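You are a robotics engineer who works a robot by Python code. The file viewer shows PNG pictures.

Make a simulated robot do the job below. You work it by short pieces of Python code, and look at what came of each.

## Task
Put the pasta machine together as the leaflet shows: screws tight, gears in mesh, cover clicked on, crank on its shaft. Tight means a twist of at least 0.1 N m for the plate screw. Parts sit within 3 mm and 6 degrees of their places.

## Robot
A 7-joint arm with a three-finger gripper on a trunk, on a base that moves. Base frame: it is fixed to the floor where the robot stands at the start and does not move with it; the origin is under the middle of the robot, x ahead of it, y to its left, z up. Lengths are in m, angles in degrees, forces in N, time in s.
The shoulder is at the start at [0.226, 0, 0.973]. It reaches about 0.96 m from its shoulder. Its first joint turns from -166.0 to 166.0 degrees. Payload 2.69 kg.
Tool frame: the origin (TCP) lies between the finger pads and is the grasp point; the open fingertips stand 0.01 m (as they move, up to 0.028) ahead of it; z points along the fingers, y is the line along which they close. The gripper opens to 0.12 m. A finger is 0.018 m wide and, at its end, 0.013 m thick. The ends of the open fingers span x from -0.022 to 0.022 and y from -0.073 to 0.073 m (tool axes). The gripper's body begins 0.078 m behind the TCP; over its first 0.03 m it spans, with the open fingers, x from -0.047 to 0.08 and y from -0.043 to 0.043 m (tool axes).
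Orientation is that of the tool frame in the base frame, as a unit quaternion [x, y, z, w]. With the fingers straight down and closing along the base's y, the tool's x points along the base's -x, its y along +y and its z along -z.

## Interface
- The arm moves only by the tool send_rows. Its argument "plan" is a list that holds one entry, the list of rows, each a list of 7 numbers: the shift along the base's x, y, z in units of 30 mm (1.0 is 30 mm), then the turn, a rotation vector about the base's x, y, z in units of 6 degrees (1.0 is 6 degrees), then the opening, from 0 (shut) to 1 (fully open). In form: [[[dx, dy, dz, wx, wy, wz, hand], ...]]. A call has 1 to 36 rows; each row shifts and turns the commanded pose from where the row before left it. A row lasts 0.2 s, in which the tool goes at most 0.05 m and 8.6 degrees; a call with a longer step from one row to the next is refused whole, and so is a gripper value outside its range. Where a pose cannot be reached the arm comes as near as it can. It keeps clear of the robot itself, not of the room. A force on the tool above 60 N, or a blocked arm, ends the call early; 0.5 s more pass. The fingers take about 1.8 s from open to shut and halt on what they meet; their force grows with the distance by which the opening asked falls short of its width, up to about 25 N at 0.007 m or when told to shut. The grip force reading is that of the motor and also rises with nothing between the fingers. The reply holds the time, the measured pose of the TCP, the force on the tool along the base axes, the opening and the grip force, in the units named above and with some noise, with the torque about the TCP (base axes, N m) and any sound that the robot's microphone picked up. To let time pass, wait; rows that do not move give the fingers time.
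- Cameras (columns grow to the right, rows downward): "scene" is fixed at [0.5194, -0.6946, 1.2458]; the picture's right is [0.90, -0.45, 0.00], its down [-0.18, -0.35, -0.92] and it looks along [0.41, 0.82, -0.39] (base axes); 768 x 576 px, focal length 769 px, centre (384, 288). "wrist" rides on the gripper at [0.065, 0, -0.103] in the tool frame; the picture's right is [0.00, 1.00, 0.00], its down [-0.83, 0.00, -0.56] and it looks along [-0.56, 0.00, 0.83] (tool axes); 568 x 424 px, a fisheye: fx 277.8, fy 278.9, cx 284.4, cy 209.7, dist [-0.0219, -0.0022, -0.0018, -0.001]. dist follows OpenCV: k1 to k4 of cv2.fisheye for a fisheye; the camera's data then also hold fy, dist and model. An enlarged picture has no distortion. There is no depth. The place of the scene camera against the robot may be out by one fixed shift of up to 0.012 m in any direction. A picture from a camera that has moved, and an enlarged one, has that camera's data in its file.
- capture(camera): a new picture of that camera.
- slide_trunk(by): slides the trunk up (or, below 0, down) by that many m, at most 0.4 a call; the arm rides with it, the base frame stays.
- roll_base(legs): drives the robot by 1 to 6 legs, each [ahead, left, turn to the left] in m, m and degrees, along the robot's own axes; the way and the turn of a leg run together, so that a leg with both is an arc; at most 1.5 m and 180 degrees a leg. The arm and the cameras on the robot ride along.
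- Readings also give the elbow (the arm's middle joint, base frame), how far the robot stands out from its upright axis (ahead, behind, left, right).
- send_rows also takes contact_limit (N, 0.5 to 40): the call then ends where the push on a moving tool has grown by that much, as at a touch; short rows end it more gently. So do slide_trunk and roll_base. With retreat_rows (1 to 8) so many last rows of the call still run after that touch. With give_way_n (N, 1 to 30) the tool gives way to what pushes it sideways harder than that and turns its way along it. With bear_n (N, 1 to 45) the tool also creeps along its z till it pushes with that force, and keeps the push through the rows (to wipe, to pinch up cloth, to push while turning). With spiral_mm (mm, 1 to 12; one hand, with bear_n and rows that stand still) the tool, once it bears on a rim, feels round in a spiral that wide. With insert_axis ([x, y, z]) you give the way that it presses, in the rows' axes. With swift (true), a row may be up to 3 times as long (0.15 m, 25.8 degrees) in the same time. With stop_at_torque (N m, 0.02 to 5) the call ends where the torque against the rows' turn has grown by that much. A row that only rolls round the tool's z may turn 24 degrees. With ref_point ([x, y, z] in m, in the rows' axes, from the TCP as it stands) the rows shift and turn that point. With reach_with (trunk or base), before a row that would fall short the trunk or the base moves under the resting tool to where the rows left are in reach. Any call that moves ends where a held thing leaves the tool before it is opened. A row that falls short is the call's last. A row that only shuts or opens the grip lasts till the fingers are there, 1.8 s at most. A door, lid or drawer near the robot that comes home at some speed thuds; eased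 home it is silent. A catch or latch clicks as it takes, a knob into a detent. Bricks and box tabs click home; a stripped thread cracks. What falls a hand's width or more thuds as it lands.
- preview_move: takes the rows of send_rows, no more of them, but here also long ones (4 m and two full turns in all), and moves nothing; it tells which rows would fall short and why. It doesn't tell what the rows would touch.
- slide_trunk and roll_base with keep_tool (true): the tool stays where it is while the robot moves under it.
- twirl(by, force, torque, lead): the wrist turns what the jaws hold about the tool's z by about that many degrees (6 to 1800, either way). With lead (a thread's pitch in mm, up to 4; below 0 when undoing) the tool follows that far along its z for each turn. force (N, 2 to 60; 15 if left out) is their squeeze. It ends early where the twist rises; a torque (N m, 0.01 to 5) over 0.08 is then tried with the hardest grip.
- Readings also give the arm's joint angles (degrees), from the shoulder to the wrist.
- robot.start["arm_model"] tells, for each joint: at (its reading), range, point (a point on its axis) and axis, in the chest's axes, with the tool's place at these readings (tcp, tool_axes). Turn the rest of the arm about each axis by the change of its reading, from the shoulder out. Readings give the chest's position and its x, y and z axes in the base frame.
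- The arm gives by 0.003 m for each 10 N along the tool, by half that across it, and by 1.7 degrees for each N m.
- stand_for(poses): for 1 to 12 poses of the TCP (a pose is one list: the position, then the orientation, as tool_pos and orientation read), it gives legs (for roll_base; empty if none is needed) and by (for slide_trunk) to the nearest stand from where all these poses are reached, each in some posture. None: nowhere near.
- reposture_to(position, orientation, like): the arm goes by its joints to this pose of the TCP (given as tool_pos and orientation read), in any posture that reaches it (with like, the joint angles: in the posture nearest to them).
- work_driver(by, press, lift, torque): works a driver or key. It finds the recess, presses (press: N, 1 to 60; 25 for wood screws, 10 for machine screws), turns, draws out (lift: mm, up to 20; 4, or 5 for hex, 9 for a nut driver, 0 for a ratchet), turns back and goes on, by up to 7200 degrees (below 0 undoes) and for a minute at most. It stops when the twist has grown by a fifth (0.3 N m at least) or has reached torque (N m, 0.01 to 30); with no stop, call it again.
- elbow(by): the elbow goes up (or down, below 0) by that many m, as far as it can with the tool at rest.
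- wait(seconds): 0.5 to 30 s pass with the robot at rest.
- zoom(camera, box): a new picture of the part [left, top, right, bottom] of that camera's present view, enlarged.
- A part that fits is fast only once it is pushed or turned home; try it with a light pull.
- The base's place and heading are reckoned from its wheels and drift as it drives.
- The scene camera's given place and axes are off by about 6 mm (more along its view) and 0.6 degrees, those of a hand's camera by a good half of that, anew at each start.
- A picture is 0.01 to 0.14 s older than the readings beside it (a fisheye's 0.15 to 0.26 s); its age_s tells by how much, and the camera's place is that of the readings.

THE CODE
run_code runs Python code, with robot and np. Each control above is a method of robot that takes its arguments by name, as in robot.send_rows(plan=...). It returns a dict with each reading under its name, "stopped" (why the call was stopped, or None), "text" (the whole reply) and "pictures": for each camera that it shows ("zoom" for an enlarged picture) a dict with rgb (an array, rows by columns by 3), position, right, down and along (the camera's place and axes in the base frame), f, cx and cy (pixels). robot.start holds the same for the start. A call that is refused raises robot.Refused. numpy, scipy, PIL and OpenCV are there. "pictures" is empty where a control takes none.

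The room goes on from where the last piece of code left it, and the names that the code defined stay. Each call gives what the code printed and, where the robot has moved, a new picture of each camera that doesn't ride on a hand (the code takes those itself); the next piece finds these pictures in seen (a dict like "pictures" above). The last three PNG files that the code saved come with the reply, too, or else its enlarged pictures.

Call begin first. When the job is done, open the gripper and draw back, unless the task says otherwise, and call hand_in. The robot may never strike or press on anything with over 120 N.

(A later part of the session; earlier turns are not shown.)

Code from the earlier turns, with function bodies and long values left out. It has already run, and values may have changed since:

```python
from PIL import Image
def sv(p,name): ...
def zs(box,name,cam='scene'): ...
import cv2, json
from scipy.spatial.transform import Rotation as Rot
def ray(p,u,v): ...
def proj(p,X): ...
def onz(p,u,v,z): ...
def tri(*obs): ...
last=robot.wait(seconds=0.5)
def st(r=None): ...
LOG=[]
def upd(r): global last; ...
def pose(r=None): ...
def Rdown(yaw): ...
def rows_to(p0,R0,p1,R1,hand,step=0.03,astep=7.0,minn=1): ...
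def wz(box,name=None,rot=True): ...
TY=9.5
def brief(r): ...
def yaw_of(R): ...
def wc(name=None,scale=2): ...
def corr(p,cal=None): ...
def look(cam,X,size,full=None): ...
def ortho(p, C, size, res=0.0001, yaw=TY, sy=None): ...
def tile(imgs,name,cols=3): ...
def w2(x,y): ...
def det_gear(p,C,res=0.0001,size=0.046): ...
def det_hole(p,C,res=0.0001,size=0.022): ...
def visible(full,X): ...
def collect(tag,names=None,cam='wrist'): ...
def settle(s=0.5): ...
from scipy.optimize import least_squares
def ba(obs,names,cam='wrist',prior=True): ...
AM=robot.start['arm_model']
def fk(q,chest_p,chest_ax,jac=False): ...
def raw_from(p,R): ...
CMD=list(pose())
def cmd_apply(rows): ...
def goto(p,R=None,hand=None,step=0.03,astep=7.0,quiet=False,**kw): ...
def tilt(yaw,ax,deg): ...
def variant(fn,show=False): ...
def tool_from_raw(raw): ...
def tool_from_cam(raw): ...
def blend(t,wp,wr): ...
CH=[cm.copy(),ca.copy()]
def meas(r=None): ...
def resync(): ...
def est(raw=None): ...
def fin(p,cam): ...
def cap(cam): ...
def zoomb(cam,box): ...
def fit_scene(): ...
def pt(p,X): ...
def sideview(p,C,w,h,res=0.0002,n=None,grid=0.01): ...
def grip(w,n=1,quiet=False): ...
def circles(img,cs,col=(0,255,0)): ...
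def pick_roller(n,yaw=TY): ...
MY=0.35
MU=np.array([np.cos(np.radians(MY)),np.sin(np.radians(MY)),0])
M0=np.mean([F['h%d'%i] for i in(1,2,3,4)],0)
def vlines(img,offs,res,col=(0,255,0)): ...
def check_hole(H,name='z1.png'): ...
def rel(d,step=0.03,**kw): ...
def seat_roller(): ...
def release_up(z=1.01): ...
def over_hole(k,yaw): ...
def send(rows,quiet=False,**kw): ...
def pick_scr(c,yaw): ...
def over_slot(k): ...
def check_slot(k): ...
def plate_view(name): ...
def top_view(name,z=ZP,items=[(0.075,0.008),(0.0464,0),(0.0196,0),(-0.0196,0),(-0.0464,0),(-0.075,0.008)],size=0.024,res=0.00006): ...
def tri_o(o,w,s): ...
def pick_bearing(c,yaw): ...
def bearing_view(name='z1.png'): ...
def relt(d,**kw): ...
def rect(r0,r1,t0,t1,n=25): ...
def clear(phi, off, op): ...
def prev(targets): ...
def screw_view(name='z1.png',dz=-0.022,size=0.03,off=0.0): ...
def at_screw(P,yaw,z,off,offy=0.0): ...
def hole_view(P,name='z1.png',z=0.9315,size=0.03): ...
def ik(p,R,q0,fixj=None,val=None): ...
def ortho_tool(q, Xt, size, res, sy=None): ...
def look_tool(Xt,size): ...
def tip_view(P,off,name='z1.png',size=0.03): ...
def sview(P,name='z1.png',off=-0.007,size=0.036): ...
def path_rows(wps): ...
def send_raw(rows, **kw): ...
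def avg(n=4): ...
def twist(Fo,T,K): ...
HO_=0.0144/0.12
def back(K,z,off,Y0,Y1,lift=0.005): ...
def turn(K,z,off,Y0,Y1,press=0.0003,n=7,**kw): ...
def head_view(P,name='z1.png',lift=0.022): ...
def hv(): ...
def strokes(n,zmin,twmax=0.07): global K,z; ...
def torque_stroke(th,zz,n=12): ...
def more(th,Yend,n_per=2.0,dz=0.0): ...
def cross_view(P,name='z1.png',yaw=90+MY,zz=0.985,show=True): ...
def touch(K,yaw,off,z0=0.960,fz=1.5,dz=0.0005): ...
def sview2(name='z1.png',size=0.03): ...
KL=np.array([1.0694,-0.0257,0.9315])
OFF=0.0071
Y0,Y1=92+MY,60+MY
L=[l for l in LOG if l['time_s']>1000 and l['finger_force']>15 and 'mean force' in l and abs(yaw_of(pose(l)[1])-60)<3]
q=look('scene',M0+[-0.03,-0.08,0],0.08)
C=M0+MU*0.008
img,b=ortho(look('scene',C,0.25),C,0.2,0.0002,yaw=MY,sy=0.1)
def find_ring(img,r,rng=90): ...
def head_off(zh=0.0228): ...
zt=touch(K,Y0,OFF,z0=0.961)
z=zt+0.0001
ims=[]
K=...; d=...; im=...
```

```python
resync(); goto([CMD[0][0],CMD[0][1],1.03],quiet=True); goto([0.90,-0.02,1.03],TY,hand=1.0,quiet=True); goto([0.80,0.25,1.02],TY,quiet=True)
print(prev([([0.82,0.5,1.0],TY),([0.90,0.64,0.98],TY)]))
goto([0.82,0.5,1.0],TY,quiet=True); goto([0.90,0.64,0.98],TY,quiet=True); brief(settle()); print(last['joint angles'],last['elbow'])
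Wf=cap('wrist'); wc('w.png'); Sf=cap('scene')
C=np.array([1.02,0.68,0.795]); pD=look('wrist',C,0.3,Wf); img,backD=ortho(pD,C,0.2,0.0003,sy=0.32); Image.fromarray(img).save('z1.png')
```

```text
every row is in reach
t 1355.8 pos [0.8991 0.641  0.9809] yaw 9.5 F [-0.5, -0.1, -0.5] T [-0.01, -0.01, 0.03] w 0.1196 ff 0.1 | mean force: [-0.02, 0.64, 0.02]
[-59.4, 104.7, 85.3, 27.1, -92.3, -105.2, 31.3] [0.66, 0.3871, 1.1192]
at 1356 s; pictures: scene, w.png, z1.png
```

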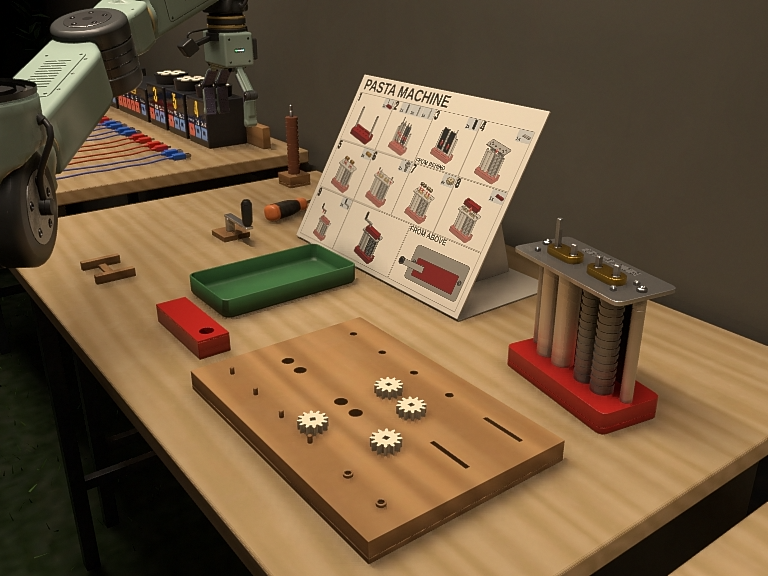

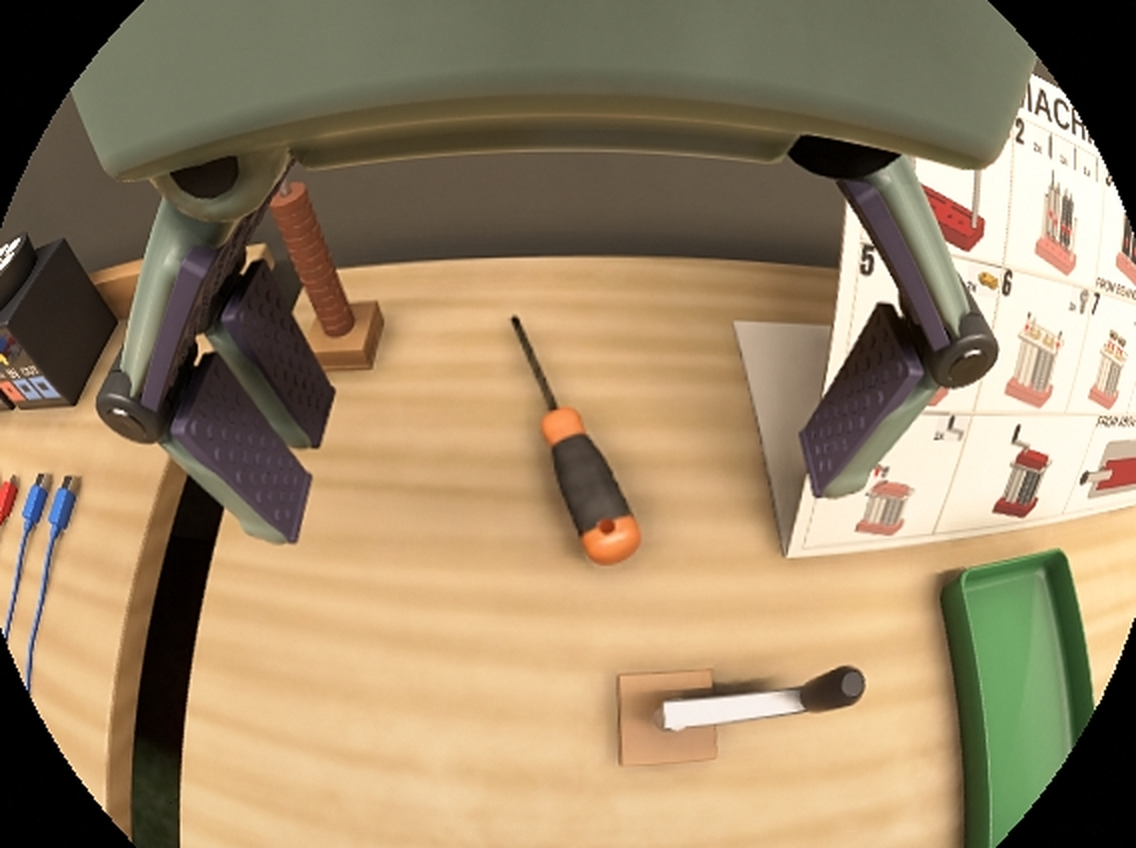

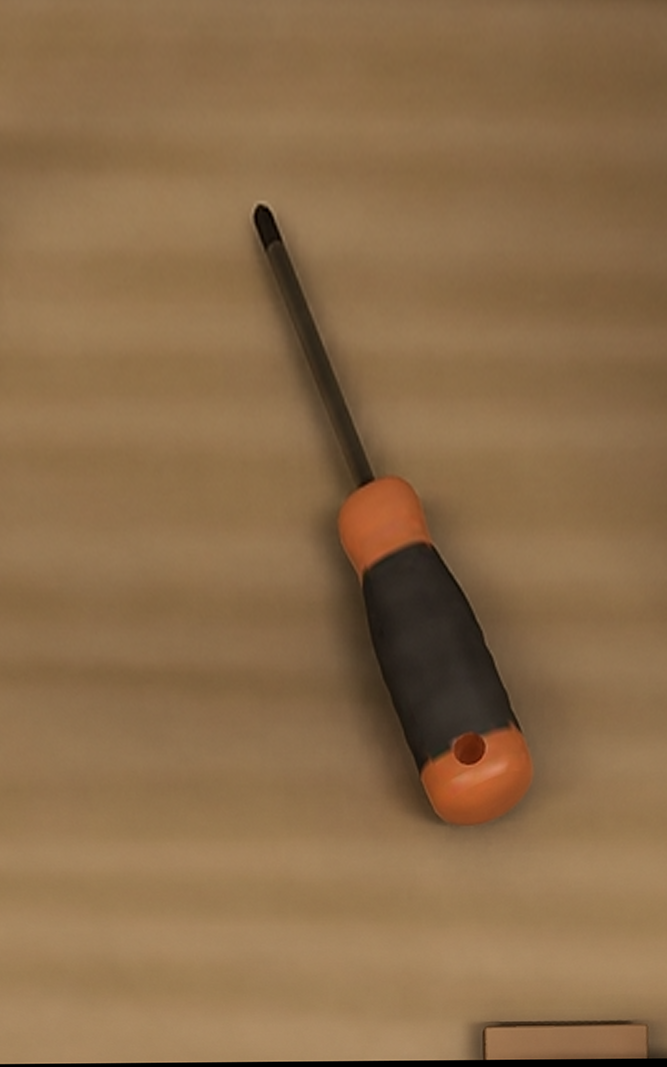

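```python
Cc=np.array([0.85,0.58,0.81]); pC=look('wrist',Cc,0.16,Wf); imgC,backC=ortho(pC,Cc,0.14,0.00015,sy=0.07)
def Rtilt(az,th):
    # tool z points along azimuth az, th degrees below the horizon; camera on the near side
    return Rot.from_euler('z',az,degrees=True)*Rot.from_euler('y',-(90-th),degrees=True)*Rdown(0)
print(Rtilt(29.5,75).apply([0,0,1]),Rtilt(29.5,75).apply([1,0,0]))
Hc=np.array([0.9877,0.643,0.797])
print(prev([([0.96,0.64,0.92],Rtilt(29.5,75)),([0.983,0.640,0.815],Rtilt(29.5,75))]))
goto([0.97,0.66,0.92],Rtilt(29.5,75),quiet=True); brief(settle()); print(last['joint angles'],last['elbow'])
Wf=cap('wrist'); wc('w.png')
C=np.array([1.03,0.667,0.797]); pD2=look('wrist',C,0.24,Wf); img,backD2=ortho(pD2,C,0.08,0.0002,sy=0.23,yaw=29.5)
img1,backD=ortho(pD,C,0.08,0.0002,sy=0.23,yaw=29.5)
tile([img1,img],'z1.png'); pD3=zoomb('scene',[255,185,320,234]); sv(pD3,'z2.png')
```

```text
[ 0.2253  0.1274 -0.9659] [-0.8407 -0.4756 -0.2588]
every row is in reach
t 1357.6 pos [0.9711 0.66   0.92  ] yaw 29.6 F [-0.1, 0.7, -0.3] T [-0.04, -0.04, 0.0] w 0.1196 ff 0.1 | mean force: [-0.06, -0.33, 0.11]
[-62.4, 98.5, 84.3, 37.1, -91.8, -85.6, 4.7] [0.6474, 0.4012, 1.0852]
at 1358 s; pictures: scene, w.png, z1.png, z2.png
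```

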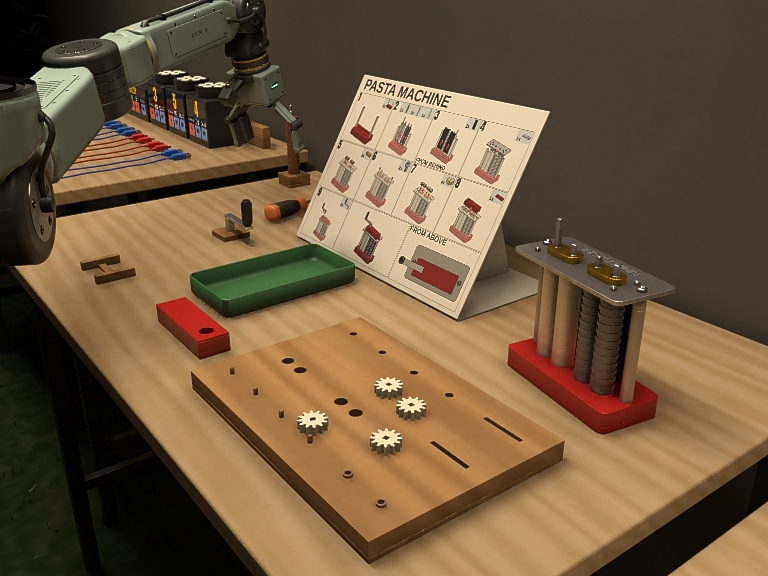

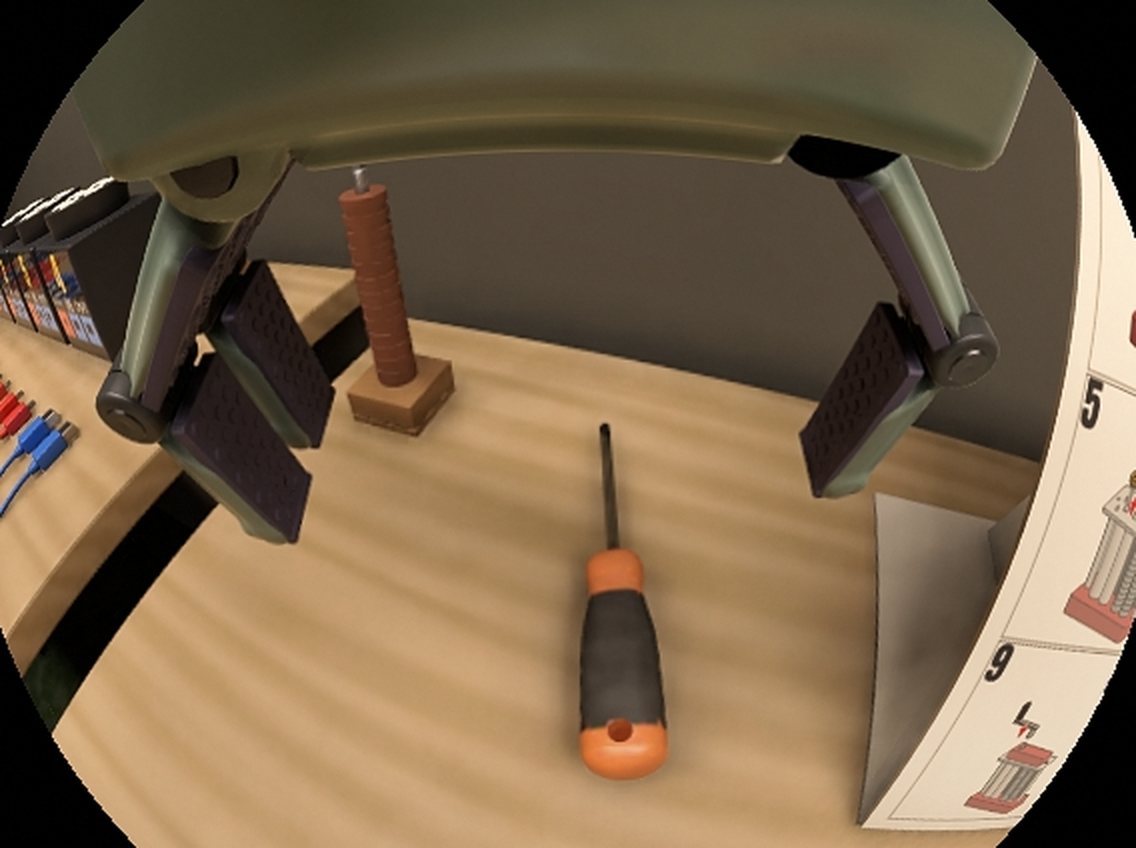

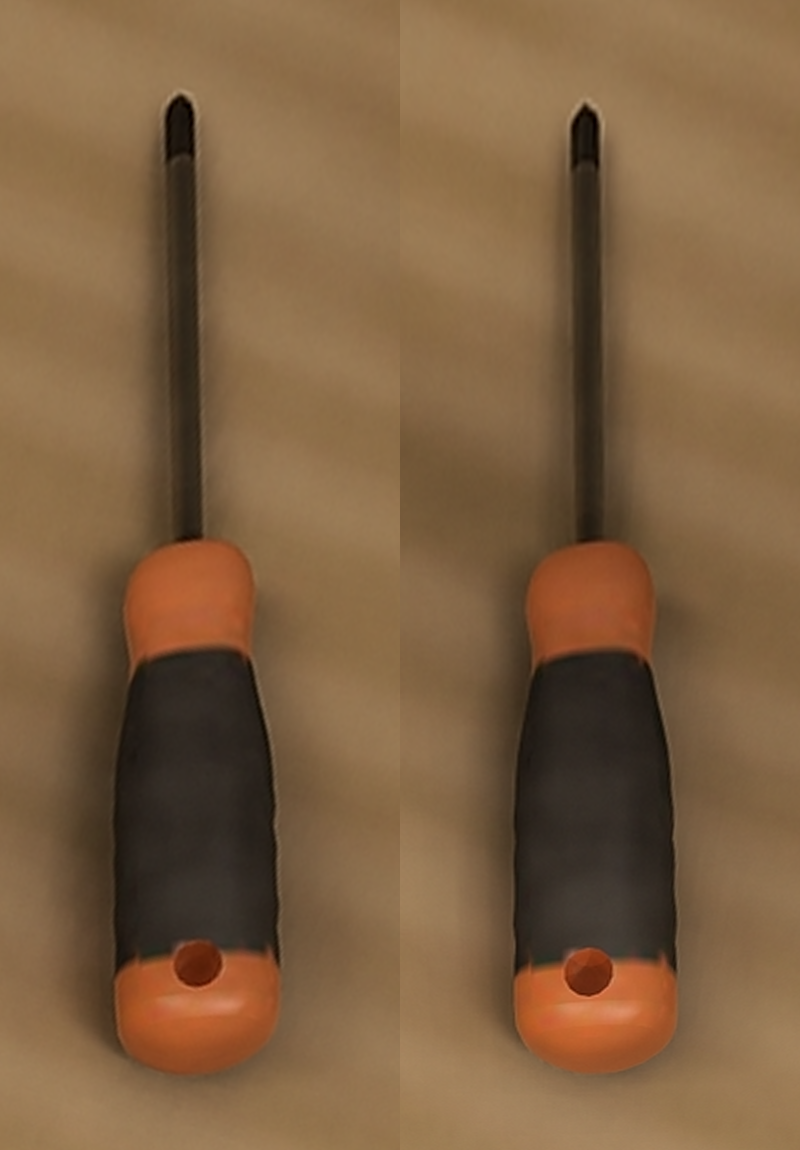

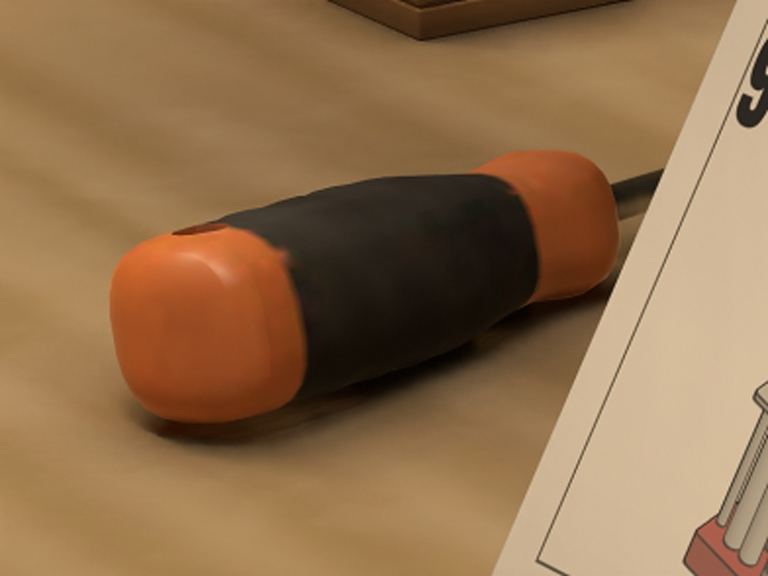

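```python
print('hole',tri(pt(pD,backD(198,963)),pt(pD2,backD2(188,971)),(pD3,201,230)))
print('tip',tri(pt(pD,backD(180,93)),pt(pD2,backD2(185,102))))
print('axis pts',backD2(196,885),backD2(191,600),backD2(185,102),backD(196,885),backD(190,600))
print('end by scene',tri(pt(pD2,backD2(196,1060)),(pD3,178,335)))
def Rside(az,th=75):
    # driver upright, tip down; tool z along azimuth az, (90-th) degrees below the horizon; camera on top
    return Rot.from_euler('z',az,degrees=True)*Rot.from_euler('y',90-th,degrees=True)*Rot.from_matrix(np.array([[0,0,1],[0,-1,0],[1,0,0]]).T)
dT=Rtilt(29.5,75).inv().apply([np.cos(np.radians(29.5)),np.sin(np.radians(29.5)),0]); print(dT,Rside(0).apply(dT),Rside(0).apply([0,0,1]))
lim=np.array(AM['range'])
def ik2(p,R,q0):
    def res(q):
        pp,RR=fk(q,CH[0],CH[1]); return np.r_[(pp-p)*1000,np.degrees((RR*R.inv()).as_rotvec())*3,(q-q0)*3e-3]
    s=least_squares(res,np.clip(q0,lim[:,0]+.1,lim[:,1]-.1),bounds=(lim[:,0],lim[:,1])); return s.x,np.abs(s.fun[:6]).max()
def follow(q,poses,n=8):
    p0,R0=fk(q,CH[0],CH[1])
    for p,R in poses:
        rv=(R*R0.inv()).as_rotvec(); worst=0
        for t in np.linspace(0,1,n+1)[1:]:
            q,e=ik2(p0+(np.array(p)-p0)*t,Rot.from_rotvec(rv*t)*R0,q); worst=max(worst,e)
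        print(q.round(0),round(worst,2),fk(q,CH[0],CH[1],True)[3][3].round(2)); p0,R0=np.array(p),R
    return q
qn=np.array(last['joint angles'])
roll=lambda R,a:R*Rot.from_euler('z',a,degrees=True)
for sgn in(1,-1):
    print('sgn',sgn)
    follow(qn,[([0.88,0.45,1.05],Rtilt(20,70)),([0.90,0.10,1.10],Rtilt(0,70)),([0.92,-0.05,1.12],roll(Rtilt(0,60),90*sgn)),([0.95,-0.08,1.13],roll(Rtilt(0,40),179*sgn)),([1.0,-0.1,1.13],Rside(0)),([1.052,-0.176,1.10],Rside(0)),([1.055,-0.185,1.10],Rside(30)),([1.055,-0.166,1.10],Rside(-30)),([1.055,-0.035,1.10],Rside(30)),([1.055,-0.016,1.10],Rside(-30))])
```

```text
hole (array([0.9546, 0.6286, 0.8154]), [0.39, 0.4, 0.75])
tip (array([1.1217, 0.7211, 0.7867]), [0.09, 0.09])
axis pts [0.9756 0.637  0.797 ] [1.0247 0.666  0.797 ] [1.1108 0.7161 0.797 ] [0.9756 0.637  0.797 ] [1.0246 0.6661 0.797 ]
end by scene (array([0.9457, 0.6193, 0.8019]), [1.76, 1.76])
[-0.9659 -0.      0.2588] [ 0.  0. -1.] [ 0.9659  0.     -0.2588]
sgn 1
[ -92.  107.   67.   99. -103.  -91.  -23.] 0.0 [0.47 0.42 1.14]
[ -71.  123.   56.  117. -120.  -87.  -50.] 0.0 [0.58 0.36 1.24]
[ -43.  124.   57.  116. -106.  -92.   16.] 0.0 [0.7  0.29 1.24]
[-40. 123.  59. 124. -85. -89.  95.] 0.0 [0.72 0.27 1.24]
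[-35. 124.  72. 131. -51. -86.  81.] 0.0 [0.73 0.26 1.23]
[-17. 123.  86. 118. -45. -86.  79.] 0.0 [0.79 0.18 1.22]
[   6.  122.   98.   96.  -53. -113.   72.] 0.0 [0.81 0.06 1.21]
[-38. 114.  79. 124. -42. -48.  98.] 0.0 [0.75 0.29 1.17]
[ -21.  124.   89.  116.  -52. -107.   71.] 0.0 [0.78 0.2  1.22]
[-63. 111.  76. 127. -52. -29. 113.] 0.0 [0.63 0.38 1.16]
sgn -1
[ -92.  107.   67.   99. -103.  -91.  -23.] 0.0 [0.47 0.42 1.14]
[ -71.  123.   56.  117. -120.  -87.  -50.] 0.0 [0.58 0.36 1.24]
[ -43.  124.   57.  116. -106.  -92. -164.] 0.0 [0.7  0.29 1.24]
[ -80.  124.   69.  130. -153.  -16. -172.] 121.12 [0.54 0.37 1.23]
[ -50.  124.   97.  141. -164.   64. -133.] 124.51 [0.68 0.32 1.22]
[  18.   57.   33.  118. -162.  106.  -30.] 82.1 [0.81 0.01 0.85]
[  33.   62.   30.   96. -130.  115.  -37.] 0.0 [ 0.8  -0.08  0.88]
[  72.   65.  -47.  124. -164.   95.   40.] 0.0 [ 0.68 -0.21  0.89]
[  73.   59.  -35.  116. -104.   74.   -2.] 0.0 [ 0.67 -0.2   0.86]
[  62.   79.  -59.  127. -164.  110.   62.] 0.0 [ 0.74 -0.19  0.97]
at 1358 s; pictures: none, as the robot has not moved
```

```python
RG=Rtilt(30,80); AX=np.array([0.9756,0.637,0.7975]); zt_=RG.apply([0,0,1])
PG=AX-zt_*(0.0283-(0.7975-0.7872)/0.985); print(PG)
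goto(PG-zt_*0.07,RG,hand=0.048/0.12,quiet=True); settle(); goto(PG-zt_*0.025,RG,quiet=True); settle()
wc('w.png')
r=goto(PG,RG,step=0.003,contact_limit=4); brief(settle()); print(last['joint angles'])
sv(zoomb('scene',[240,150,340,225]),'z1.png'); wc('w2.png')
```

```text
[0.9729 0.6355 0.8151]
t 1362.8 pos [0.9735 0.635  0.816 ] yaw 30.0 F [-0.8, -0.3, -0.6] T [0.0, -0.01, -0.04] w 0.048 ff 0.0 | 
t 1363.3 pos [0.9734 0.6351 0.8163] yaw 30.0 F [0.0, 1.4, -1.5] T [0.04, -0.01, 0.06] w 0.048 ff 0.0 | mean force: [0.03, -0.15, -0.02]
[-64.0, 91.3, 88.1, 44.9, -89.3, -82.2, -1.3]
at 1363 s; pictures: scene, w.png, z1.png, w2.png
```

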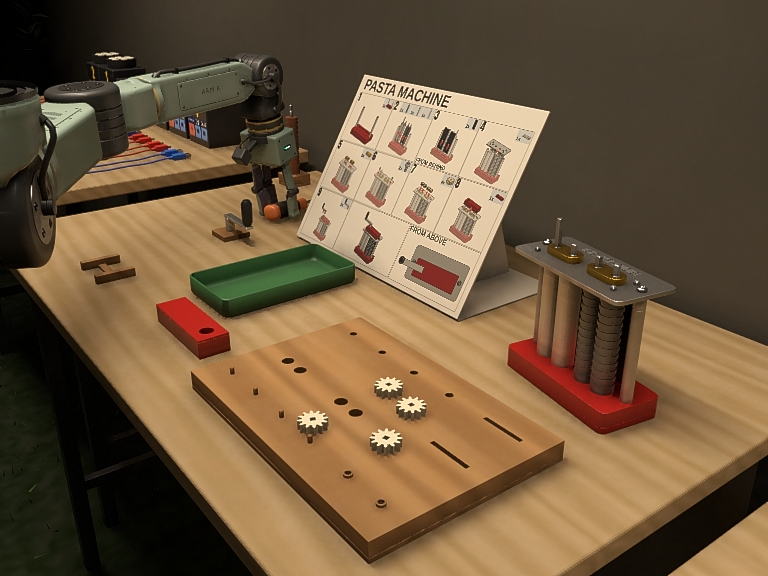

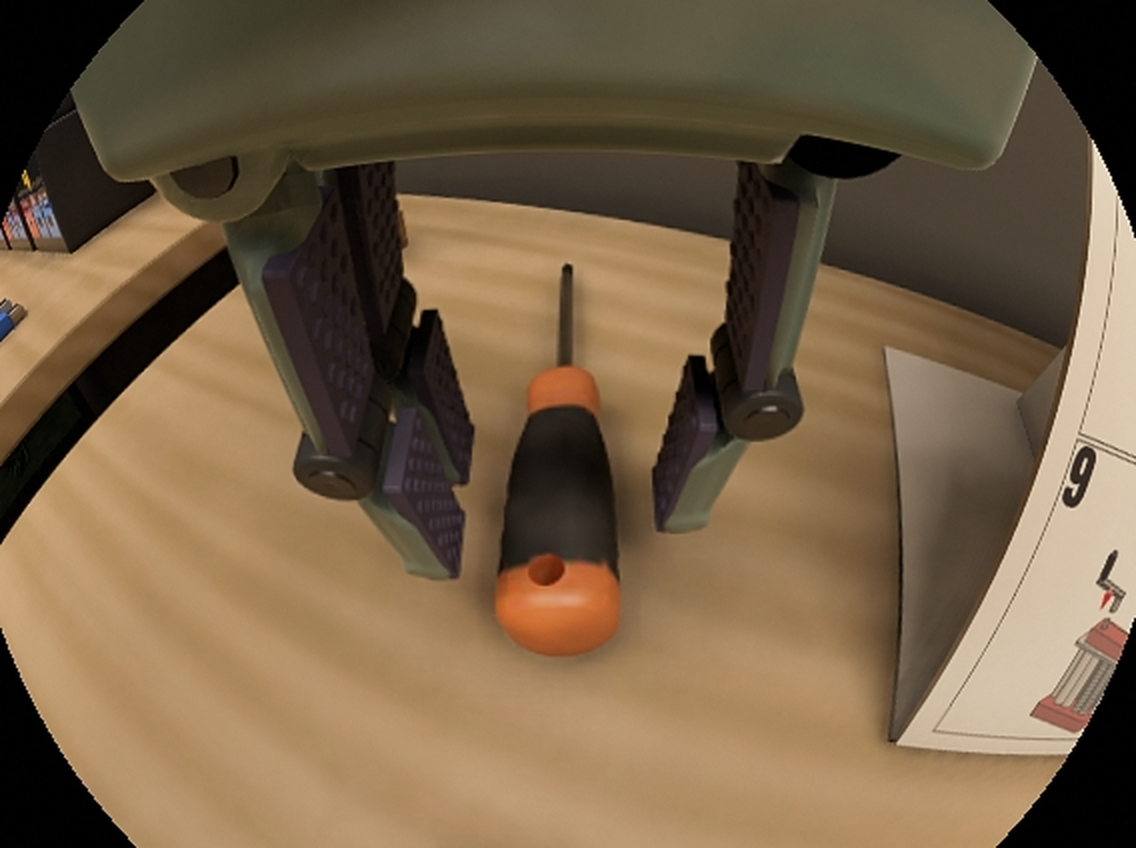

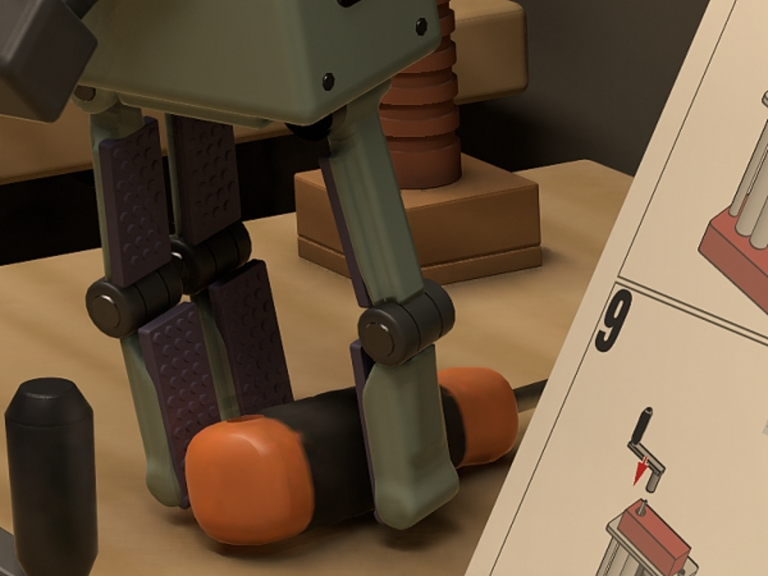

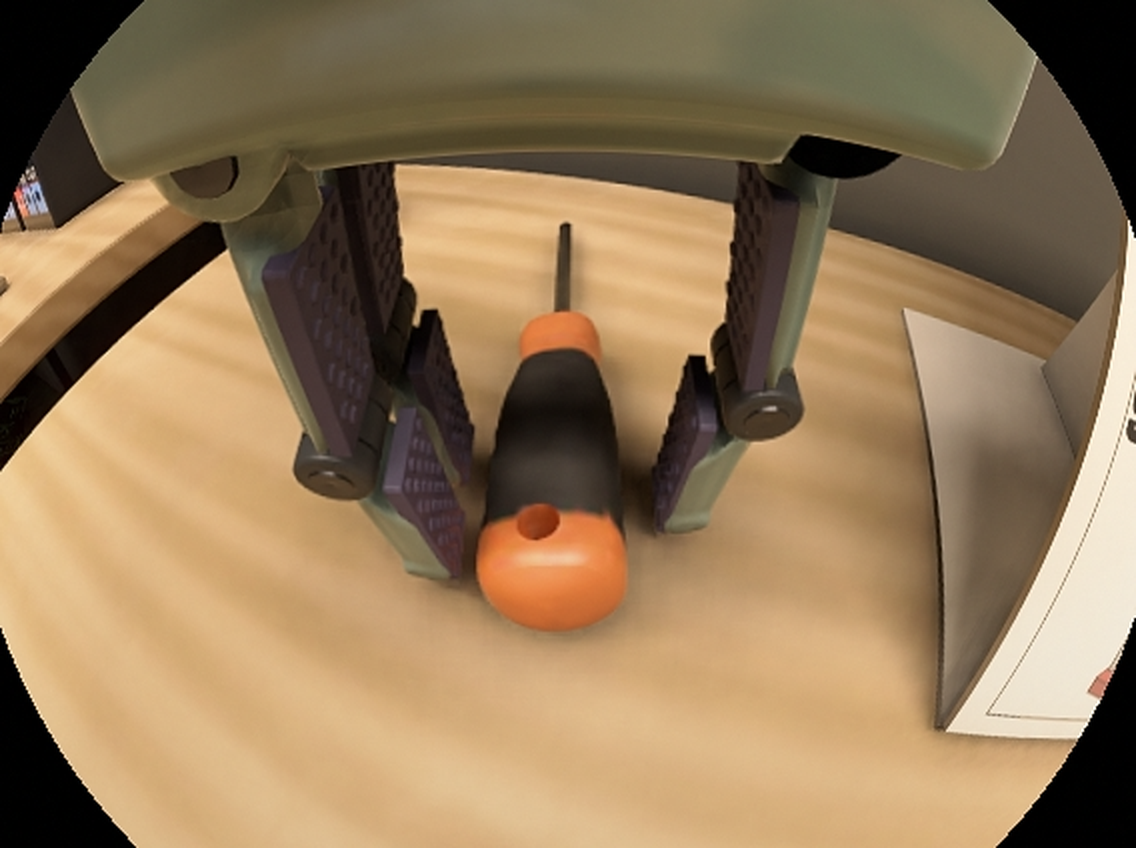

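```python
relt([0,0.0008,0.001],step=0.001,contact_limit=3); PGc=(CMD[0].copy(),CMD[1]); PGm=meas()
grip(0.038,2,quiet=True); grip(0.0,1); brief(settle())
rel([0,0,0.008],step=0.002); rel([-0.02,-0.02,0.07],step=0.015); brief(settle())
wc('w.png'); p_,R_=est(); sv(look('scene',p_+[0.03,0.02,-0.02],0.2),'z1.png')
```

```text
t 1363.9 pos [0.9727 0.6361 0.815 ] yaw 30.0 F [-0.1, -0.5, -0.4] T [0.02, -0.01, 0.0] w 0.048 ff 0.0 | 
t 1365.5 pos [0.9726 0.6362 0.815 ] yaw 30.0 F [-0.4, 0.5, 0.4] T [-0.01, -0.03, 0.05] w 0.0336 ff 24.8 | mean force: [-0.15, -0.21, 0.02]
t 1366.0 pos [0.9726 0.6362 0.815 ] yaw 30.0 F [0.0, 0.5, 1.1] T [0.0, 0.02, 0.03] w 0.0336 ff 24.8 | mean force: [-0.51, 0.26, -0.3]
t 1367.5 pos [0.9733 0.635  0.8229] yaw 30.0 F [-0.8, 0.1, 0.3] T [-0.02, 0.07, 0.01] w 0.0336 ff 25.1 | 
t 1369.1 pos [0.9519 0.6153 0.8918] yaw 30.0 F [0.0, -0.2, -0.2] T [-0.02, 0.05, 0.04] w 0.0336 ff 25.1 | 
t 1369.6 pos [0.9521 0.615  0.8917] yaw 30.0 F [0.1, -0.5, -0.4] T [-0.02, 0.04, -0.01] w 0.0336 ff 25.4 | mean force: [0.14, -0.24, -0.74]
at 1370 s; pictures: scene, w.png, z1.png
```

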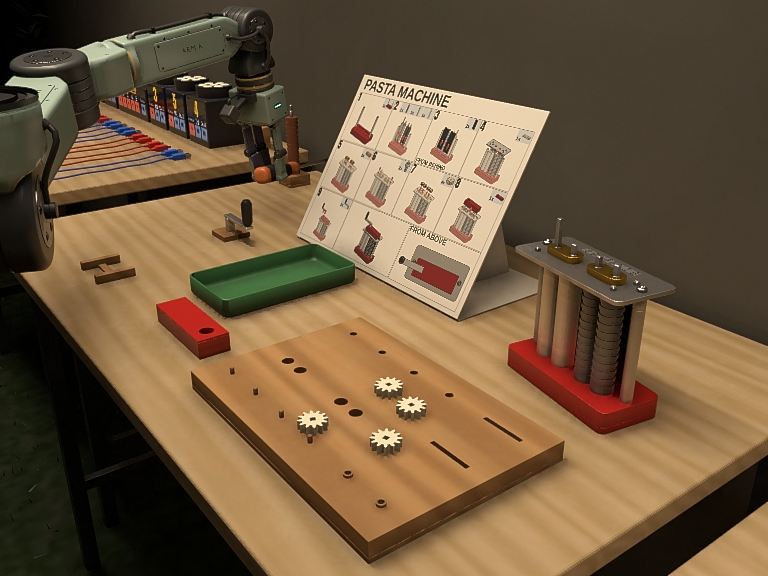

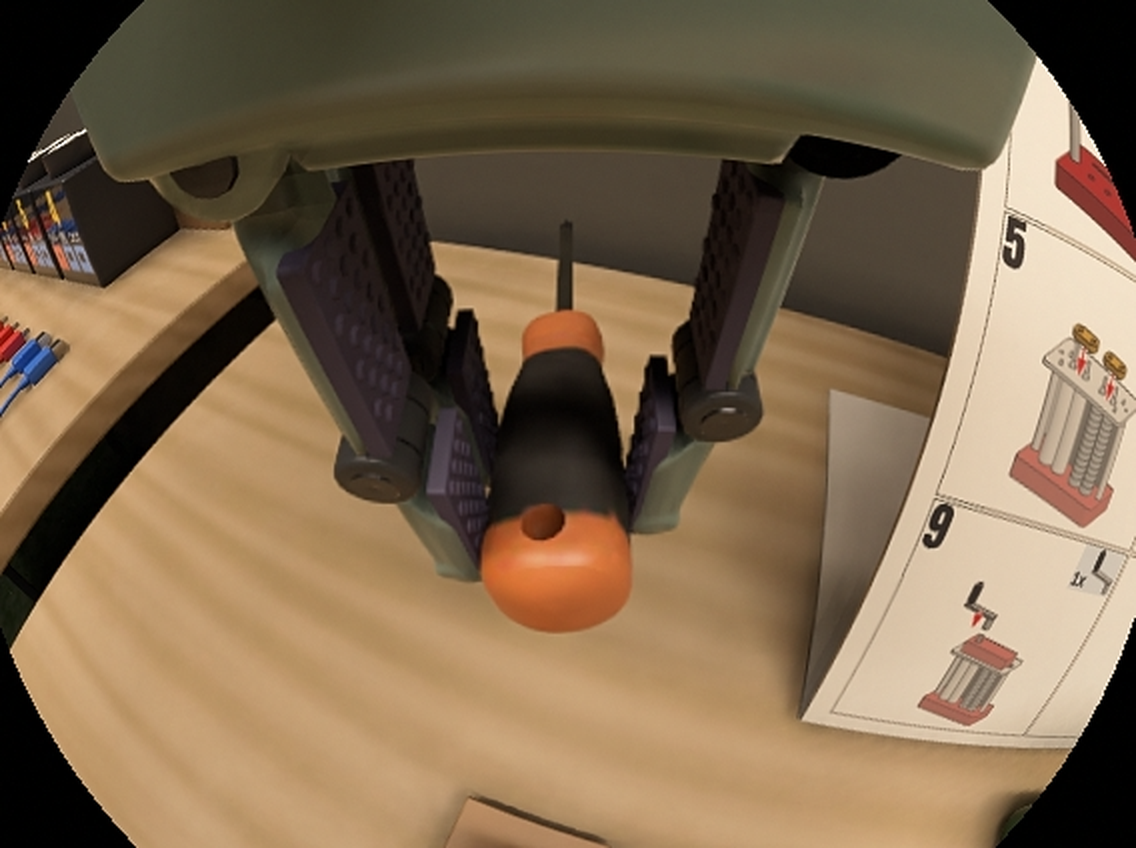

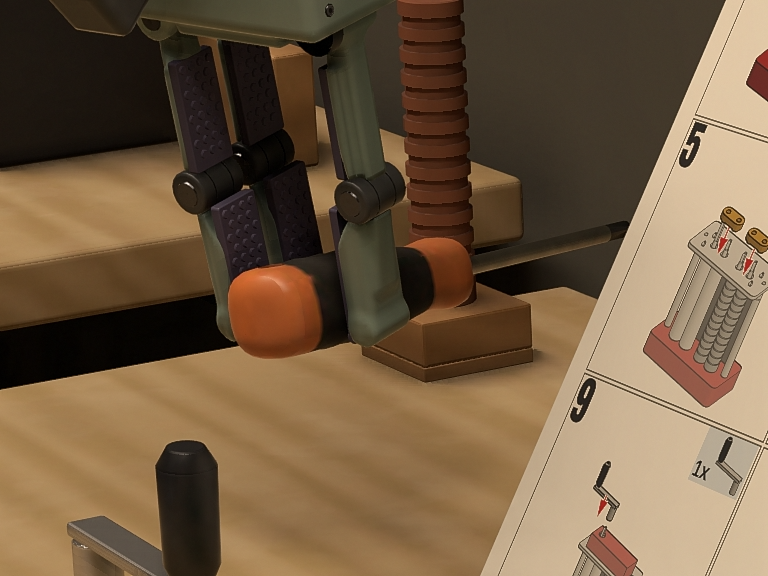

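```python
TIP=PGm[1].inv().apply(np.array([1.1217,0.7211,0.7867])-PGm[0]); dT=PGm[1].inv().apply(np.array([1.1217,0.7211,0.7867])-AX); dT/=np.linalg.norm(dT); print(TIP,dT,np.degrees(np.arccos(dT[2])))
TH=np.degrees(np.arccos(dT[2]))
way=[([0.86,0.57,1.0],RG),([0.81,0.25,1.05],Rtilt(10,72)),([0.87,0.0,1.11],Rtilt(0,65)),([0.92,-0.06,1.13],roll(Rtilt(0,58),90)),([0.95,-0.09,1.15],roll(Rtilt(0,40),179)),([0.97,-0.12,1.15],Rside(0,TH))]
print(prev(way))
for p,R in way:
    r=goto(p,R,quiet=True); print(last['joint angles'],last['grip_width'])
    if r['stopped'] or 'short' in r['text']: break
brief(settle()); wc('w.png')
```

```text
[-0.1642 -0.0005  0.0569] [-0.9714 -0.0015  0.2376] 76.2554597485942
every row is in reach
[-86.0, 105.8, 76.9, 75.7, -100.2, -96.4, -13.4] 0.0336
[-97.1, 110.5, 52.6, 127.5, -117.5, -90.6, -41.3] 0.0336
[-51.2, 118.4, 48.9, 121.6, -112.1, -97.9, -72.8] 0.0336
[-34.8, 116.1, 53.0, 114.9, -98.1, -102.8, 13.1] 0.0336
[-31.5, 117.4, 55.4, 119.7, -80.8, -99.4, 97.5] 0.0336
[-26.8, 115.3, 65.7, 131.4, -48.8, -100.4, 87.1] 0.0336
t 1383.5 pos [ 0.9705 -0.1199  1.1493] yaw -179.7 F [0.0, 0.3, -0.1] T [-0.03, -0.01, 0.04] w 0.0336 ff 24.4 | mean force: [0.16, -0.42, -1.06]
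at 1383 s; pictures: scene, w.png
```

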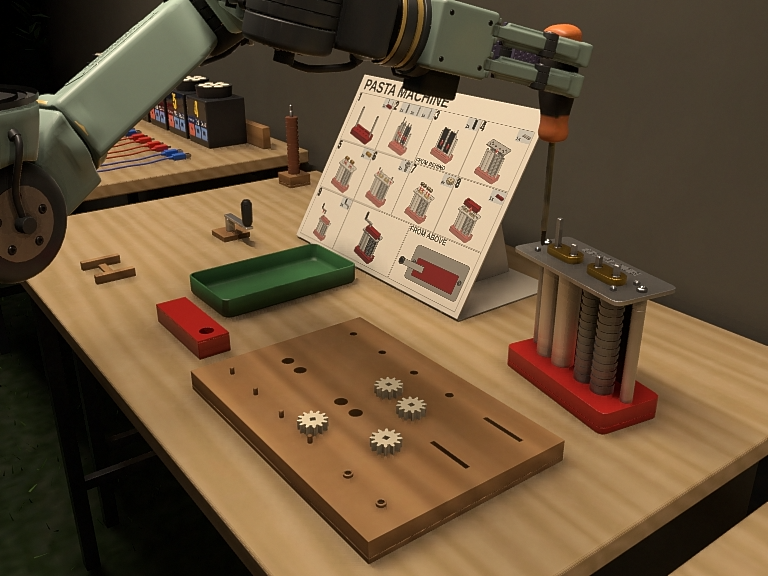

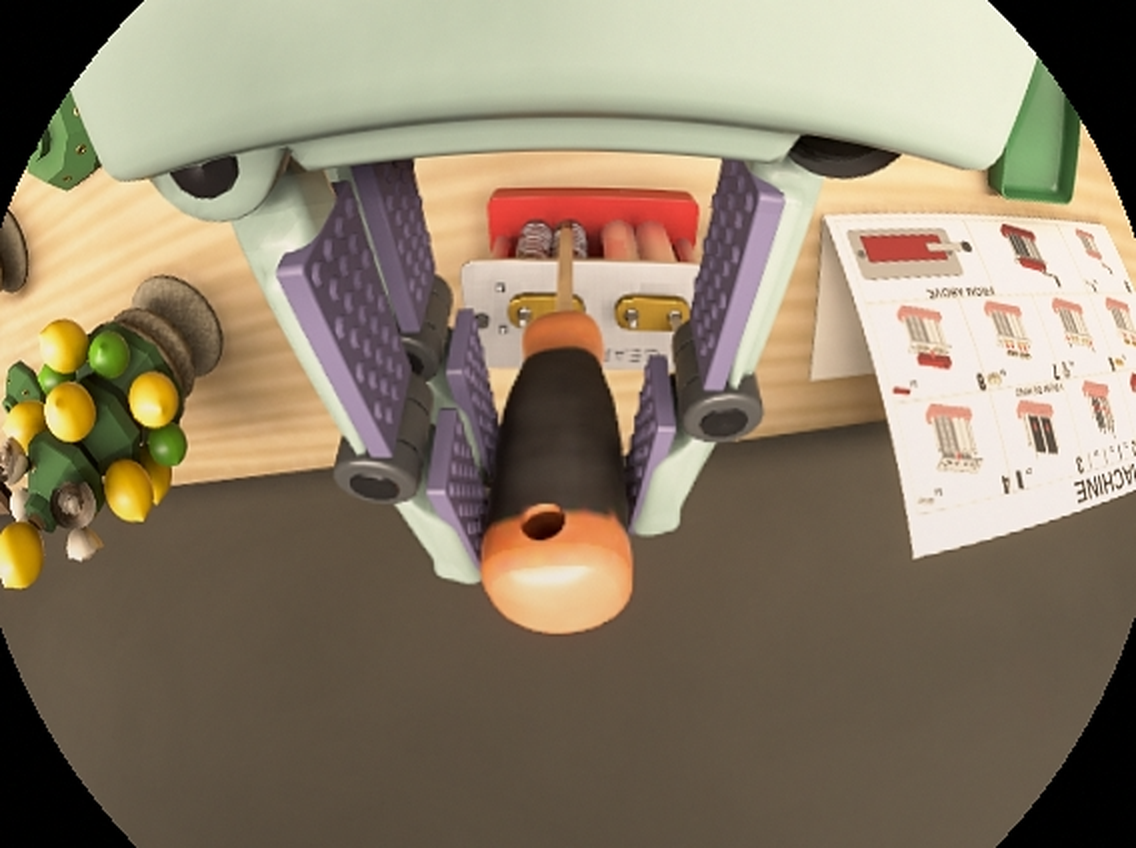

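```python
def at_tip(P,az):
    R=Rside(az,TH)*RC[0]; return np.asarray(P)-R.apply(TIP),R
RC=[Rot.identity()]
DO=[];ims=[];ims2=[]
for az in (-32,25):
    goto(*at_tip([1.01,-0.15,0.96],az),quiet=True); settle(); print(last['joint angles'])
    p_,R_=est(); T_=p_+R_.apply(TIP)
    q=look('scene',T_,0.04); a,ba=sideview(q,T_+[0,0,0.004],0.02,0.024,0.00004,grid=0.002)
    q2=look('scene',T_+[0,0,0.045],0.12); a2,ba2=sideview(q2,T_+[0,0,0.045],0.04,0.108,0.00018)
    qw=look('wrist',T_,0.04); ims+= [a,vlines(a2,[-0.003,0.003],0.00018)]; ims2.append(qw['rgb']); DO.append((p_,R_,q,ba,q2,ba2,qw)); print(proj(qw,T_))
tile(ims,'z1.png',4); tile(ims2,'z2.png',2)
```

```text
[-39.9, 99.1, 63.0, 131.9, -49.6, -61.7, 113.9]
[283.7712 277.5048]
t 1387.7 pos [ 0.9964 -0.141   1.1347] yaw 148.1 F [0.0, 0.2, 0.0] T [0.03, 0.05, 0.01] w 0.0336 ff 24.7 | the forearm leant on something, up to 32 N ; stops so far: 1 ; stopped in row 1: the arm was blocked; the commanded pose is now the measured one
[-5.0, 60.1, 30.7, 131.9, -32.8, -96.8, 153.3]
[283.7511 277.0614]
at 1388 s; pictures: scene, z1.png, z2.png
```

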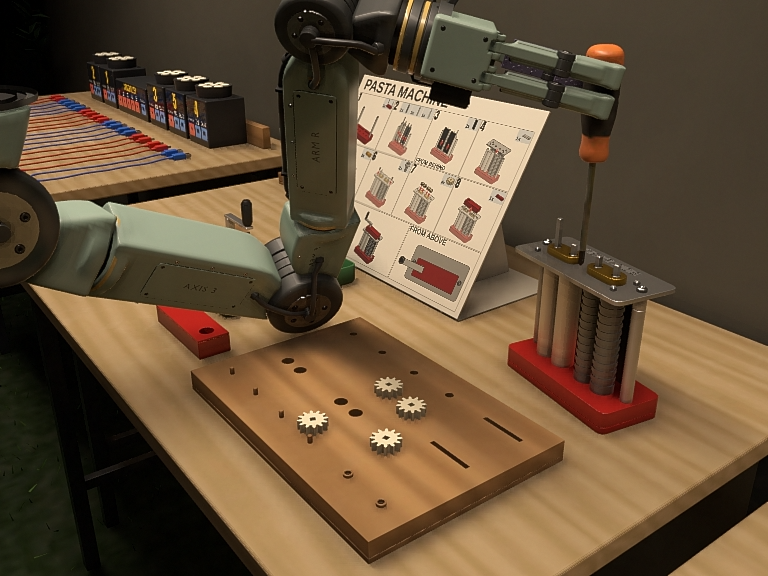

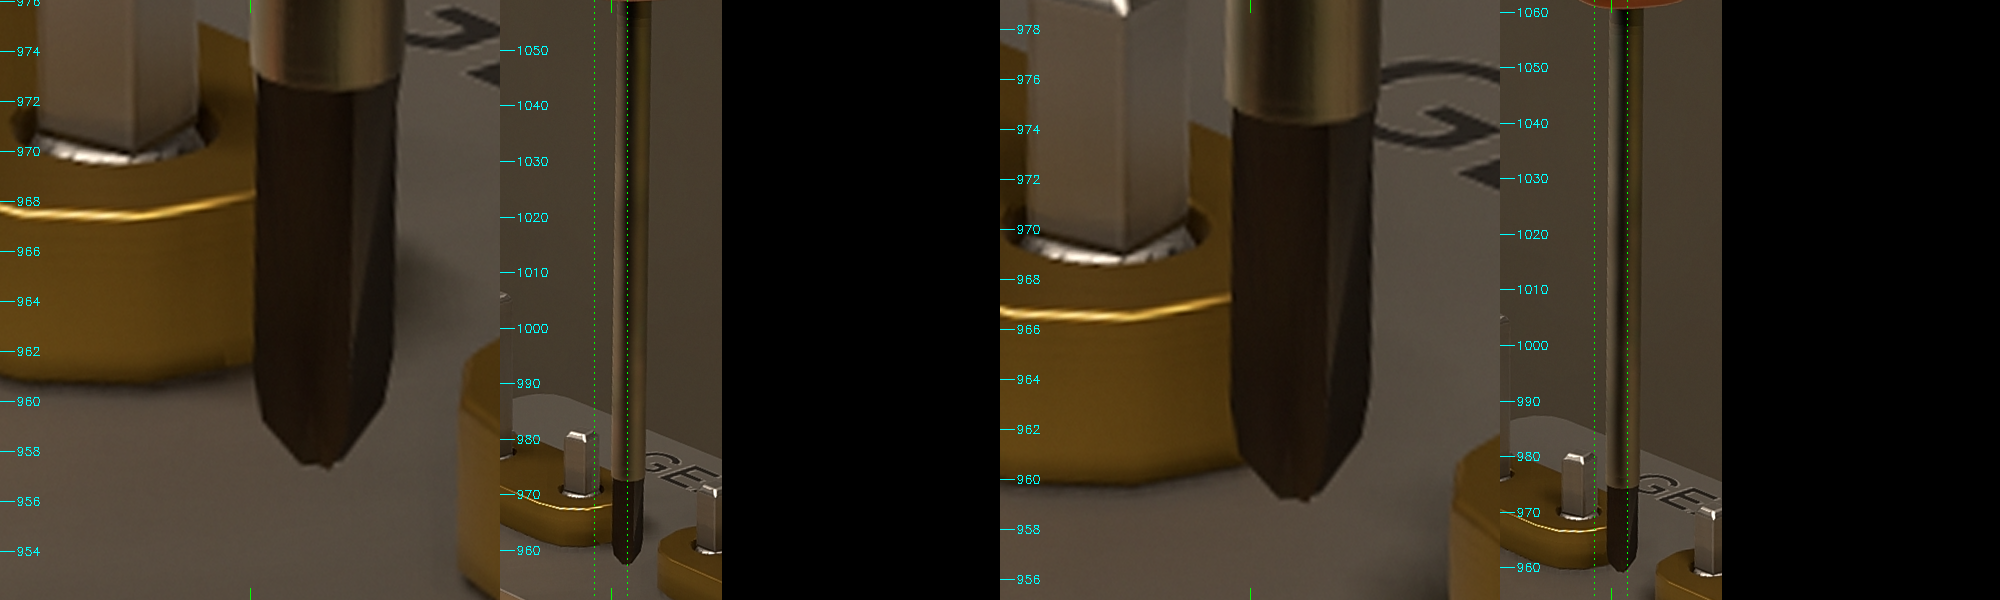

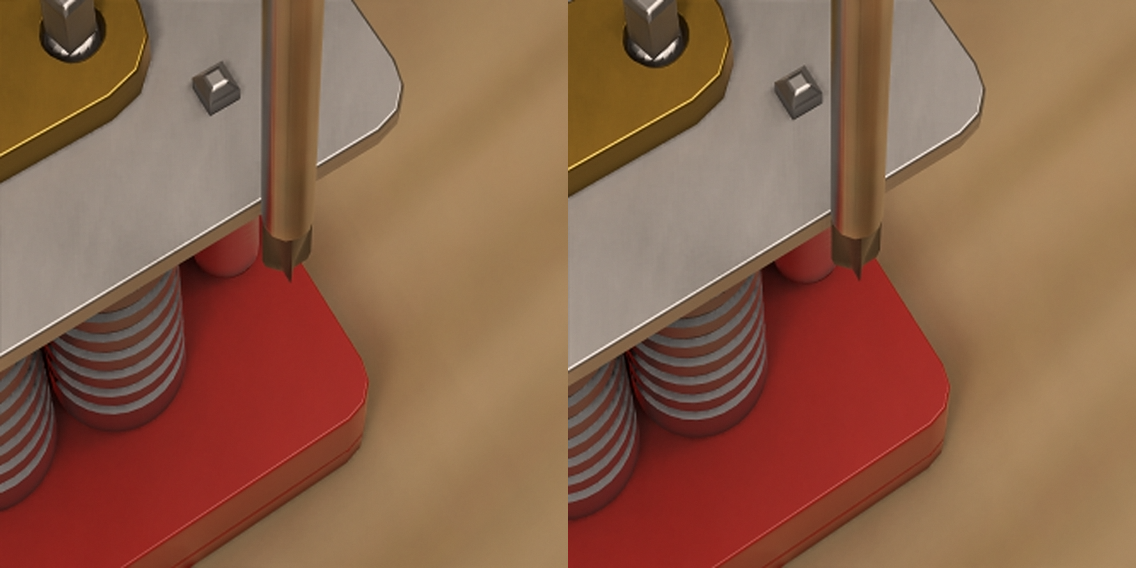

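```python
import inspect
r=upd(robot.elbow(by=0.12)); print(r['text']); resync()
```

```text
time_s: 1389.6
tool_pos: [0.9972, -0.14, 1.1335]
orientation: [0.756, -0.216, 0.595, 0.167]
force: [-0.2, -0.3, -2.0]
torque: [0.01, 0.04, -0.04]
grip_width: 0.0336
finger_force: 25.3
joint angles: [-29.1, 81.0, 53.0, 131.8, -45.7, -77.1, 129.6]
elbow: [0.8035, 0.2787, 0.9817]
the forearm leant on something, up to 8 N
trunk travel left (down, up): [-0.596, 0.017]
robot x, y, heading: [0.2841, 0.0343, 9.3]
stands out: [0.72, 0.306, 0.306, 0.337]
chest position: [0.4036, 0.0591, 1.0173]
chest axes: [[0.9863, 0.1652, -0.0004], [-0.1652, 0.9863, 0.0], [0.0004, 0.0, 1.0]]
stops so far: 1
at 1390 s; pictures: scene
```

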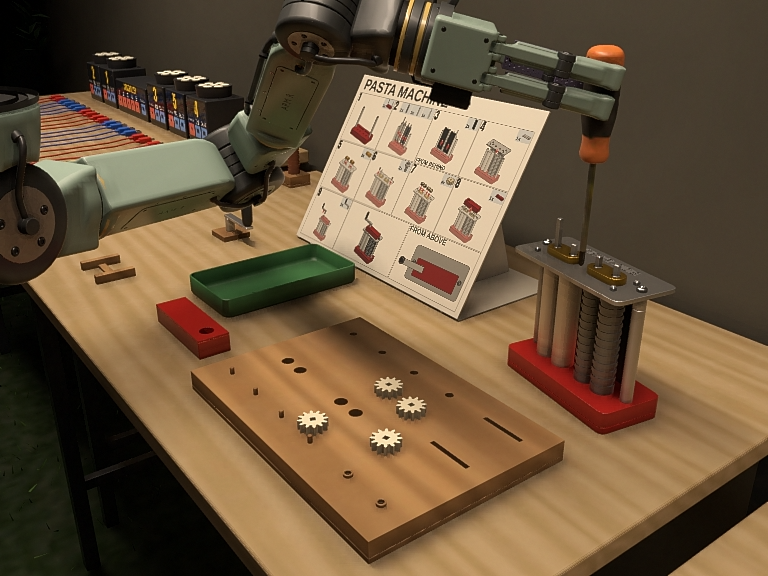

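```python
r=upd(robot.elbow(by=0.15)); print(r['text']); resync()
print(robot.start['arm_model'])
```

```text
time_s: 1391.0
tool_pos: [0.9968, -0.1404, 1.134]
orientation: [0.756, -0.219, 0.594, 0.169]
force: [0.2, 0.2, -0.5]
torque: [0.01, 0.03, 0.01]
grip_width: 0.0336
finger_force: 24.7
joint angles: [-42.9, 104.0, 64.8, 132.0, -49.9, -56.9, 110.0]
elbow: [0.7397, 0.3317, 1.1211]
trunk travel left (down, up): [-0.596, 0.017]
robot x, y, heading: [0.2842, 0.0343, 9.3]
stands out: [0.719, 0.306, 0.306, 0.337]
chest position: [0.4037, 0.0576, 1.0196]
chest axes: [[0.9863, 0.1652, -0.0002], [-0.1652, 0.9863, 0.0], [0.0003, 0.0, 1.0]]
stops so far: 1
{'at': [-98.85, 107.43, 47.04, 120.39, -130.04, -114.16, -37.35], 'range': [[-164.0, 164.0], [-66.0, 124.0], [-147.0, 147.0], [2.0, 147.0], [-164.0, 164.0], [-115.0, 115.0], [-172.0, 172.0]], 'point': [[0.1, 0.0, 0.1], [0.1, 0.0, 0.0], [0.0842, 0.1018, 0.0323], [0.0738, 0.3362, 0.1308], [0.1663, 0.2996, 0.1986], [0.3438, 0.164, 0.2989], [0.3438, 0.164, 0.2289]], 'axis': [[0.0, 0.0, -1.0], [0.9881, 0.1538, 0.0], [-0.1467, 0.9427, 0.2995], [0.6397, 0.3214, -0.6982], [0.7251, -0.5537, 0.4094], [-0.6068, -0.7949, -0.0004], [0.0003, 0.0003, -1.0]], 'slides': [False, False, False, False, False, False, False], 'tcp': [0.3439, 0.1641, 0.0635], 'tool_axes': [[-1.0, 0.0001, -0.0003], [0.0001, 1.0, 0.0003], [0.0003, 0.0003, -1.0]]}
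at 1391 s; pictures: scene
```

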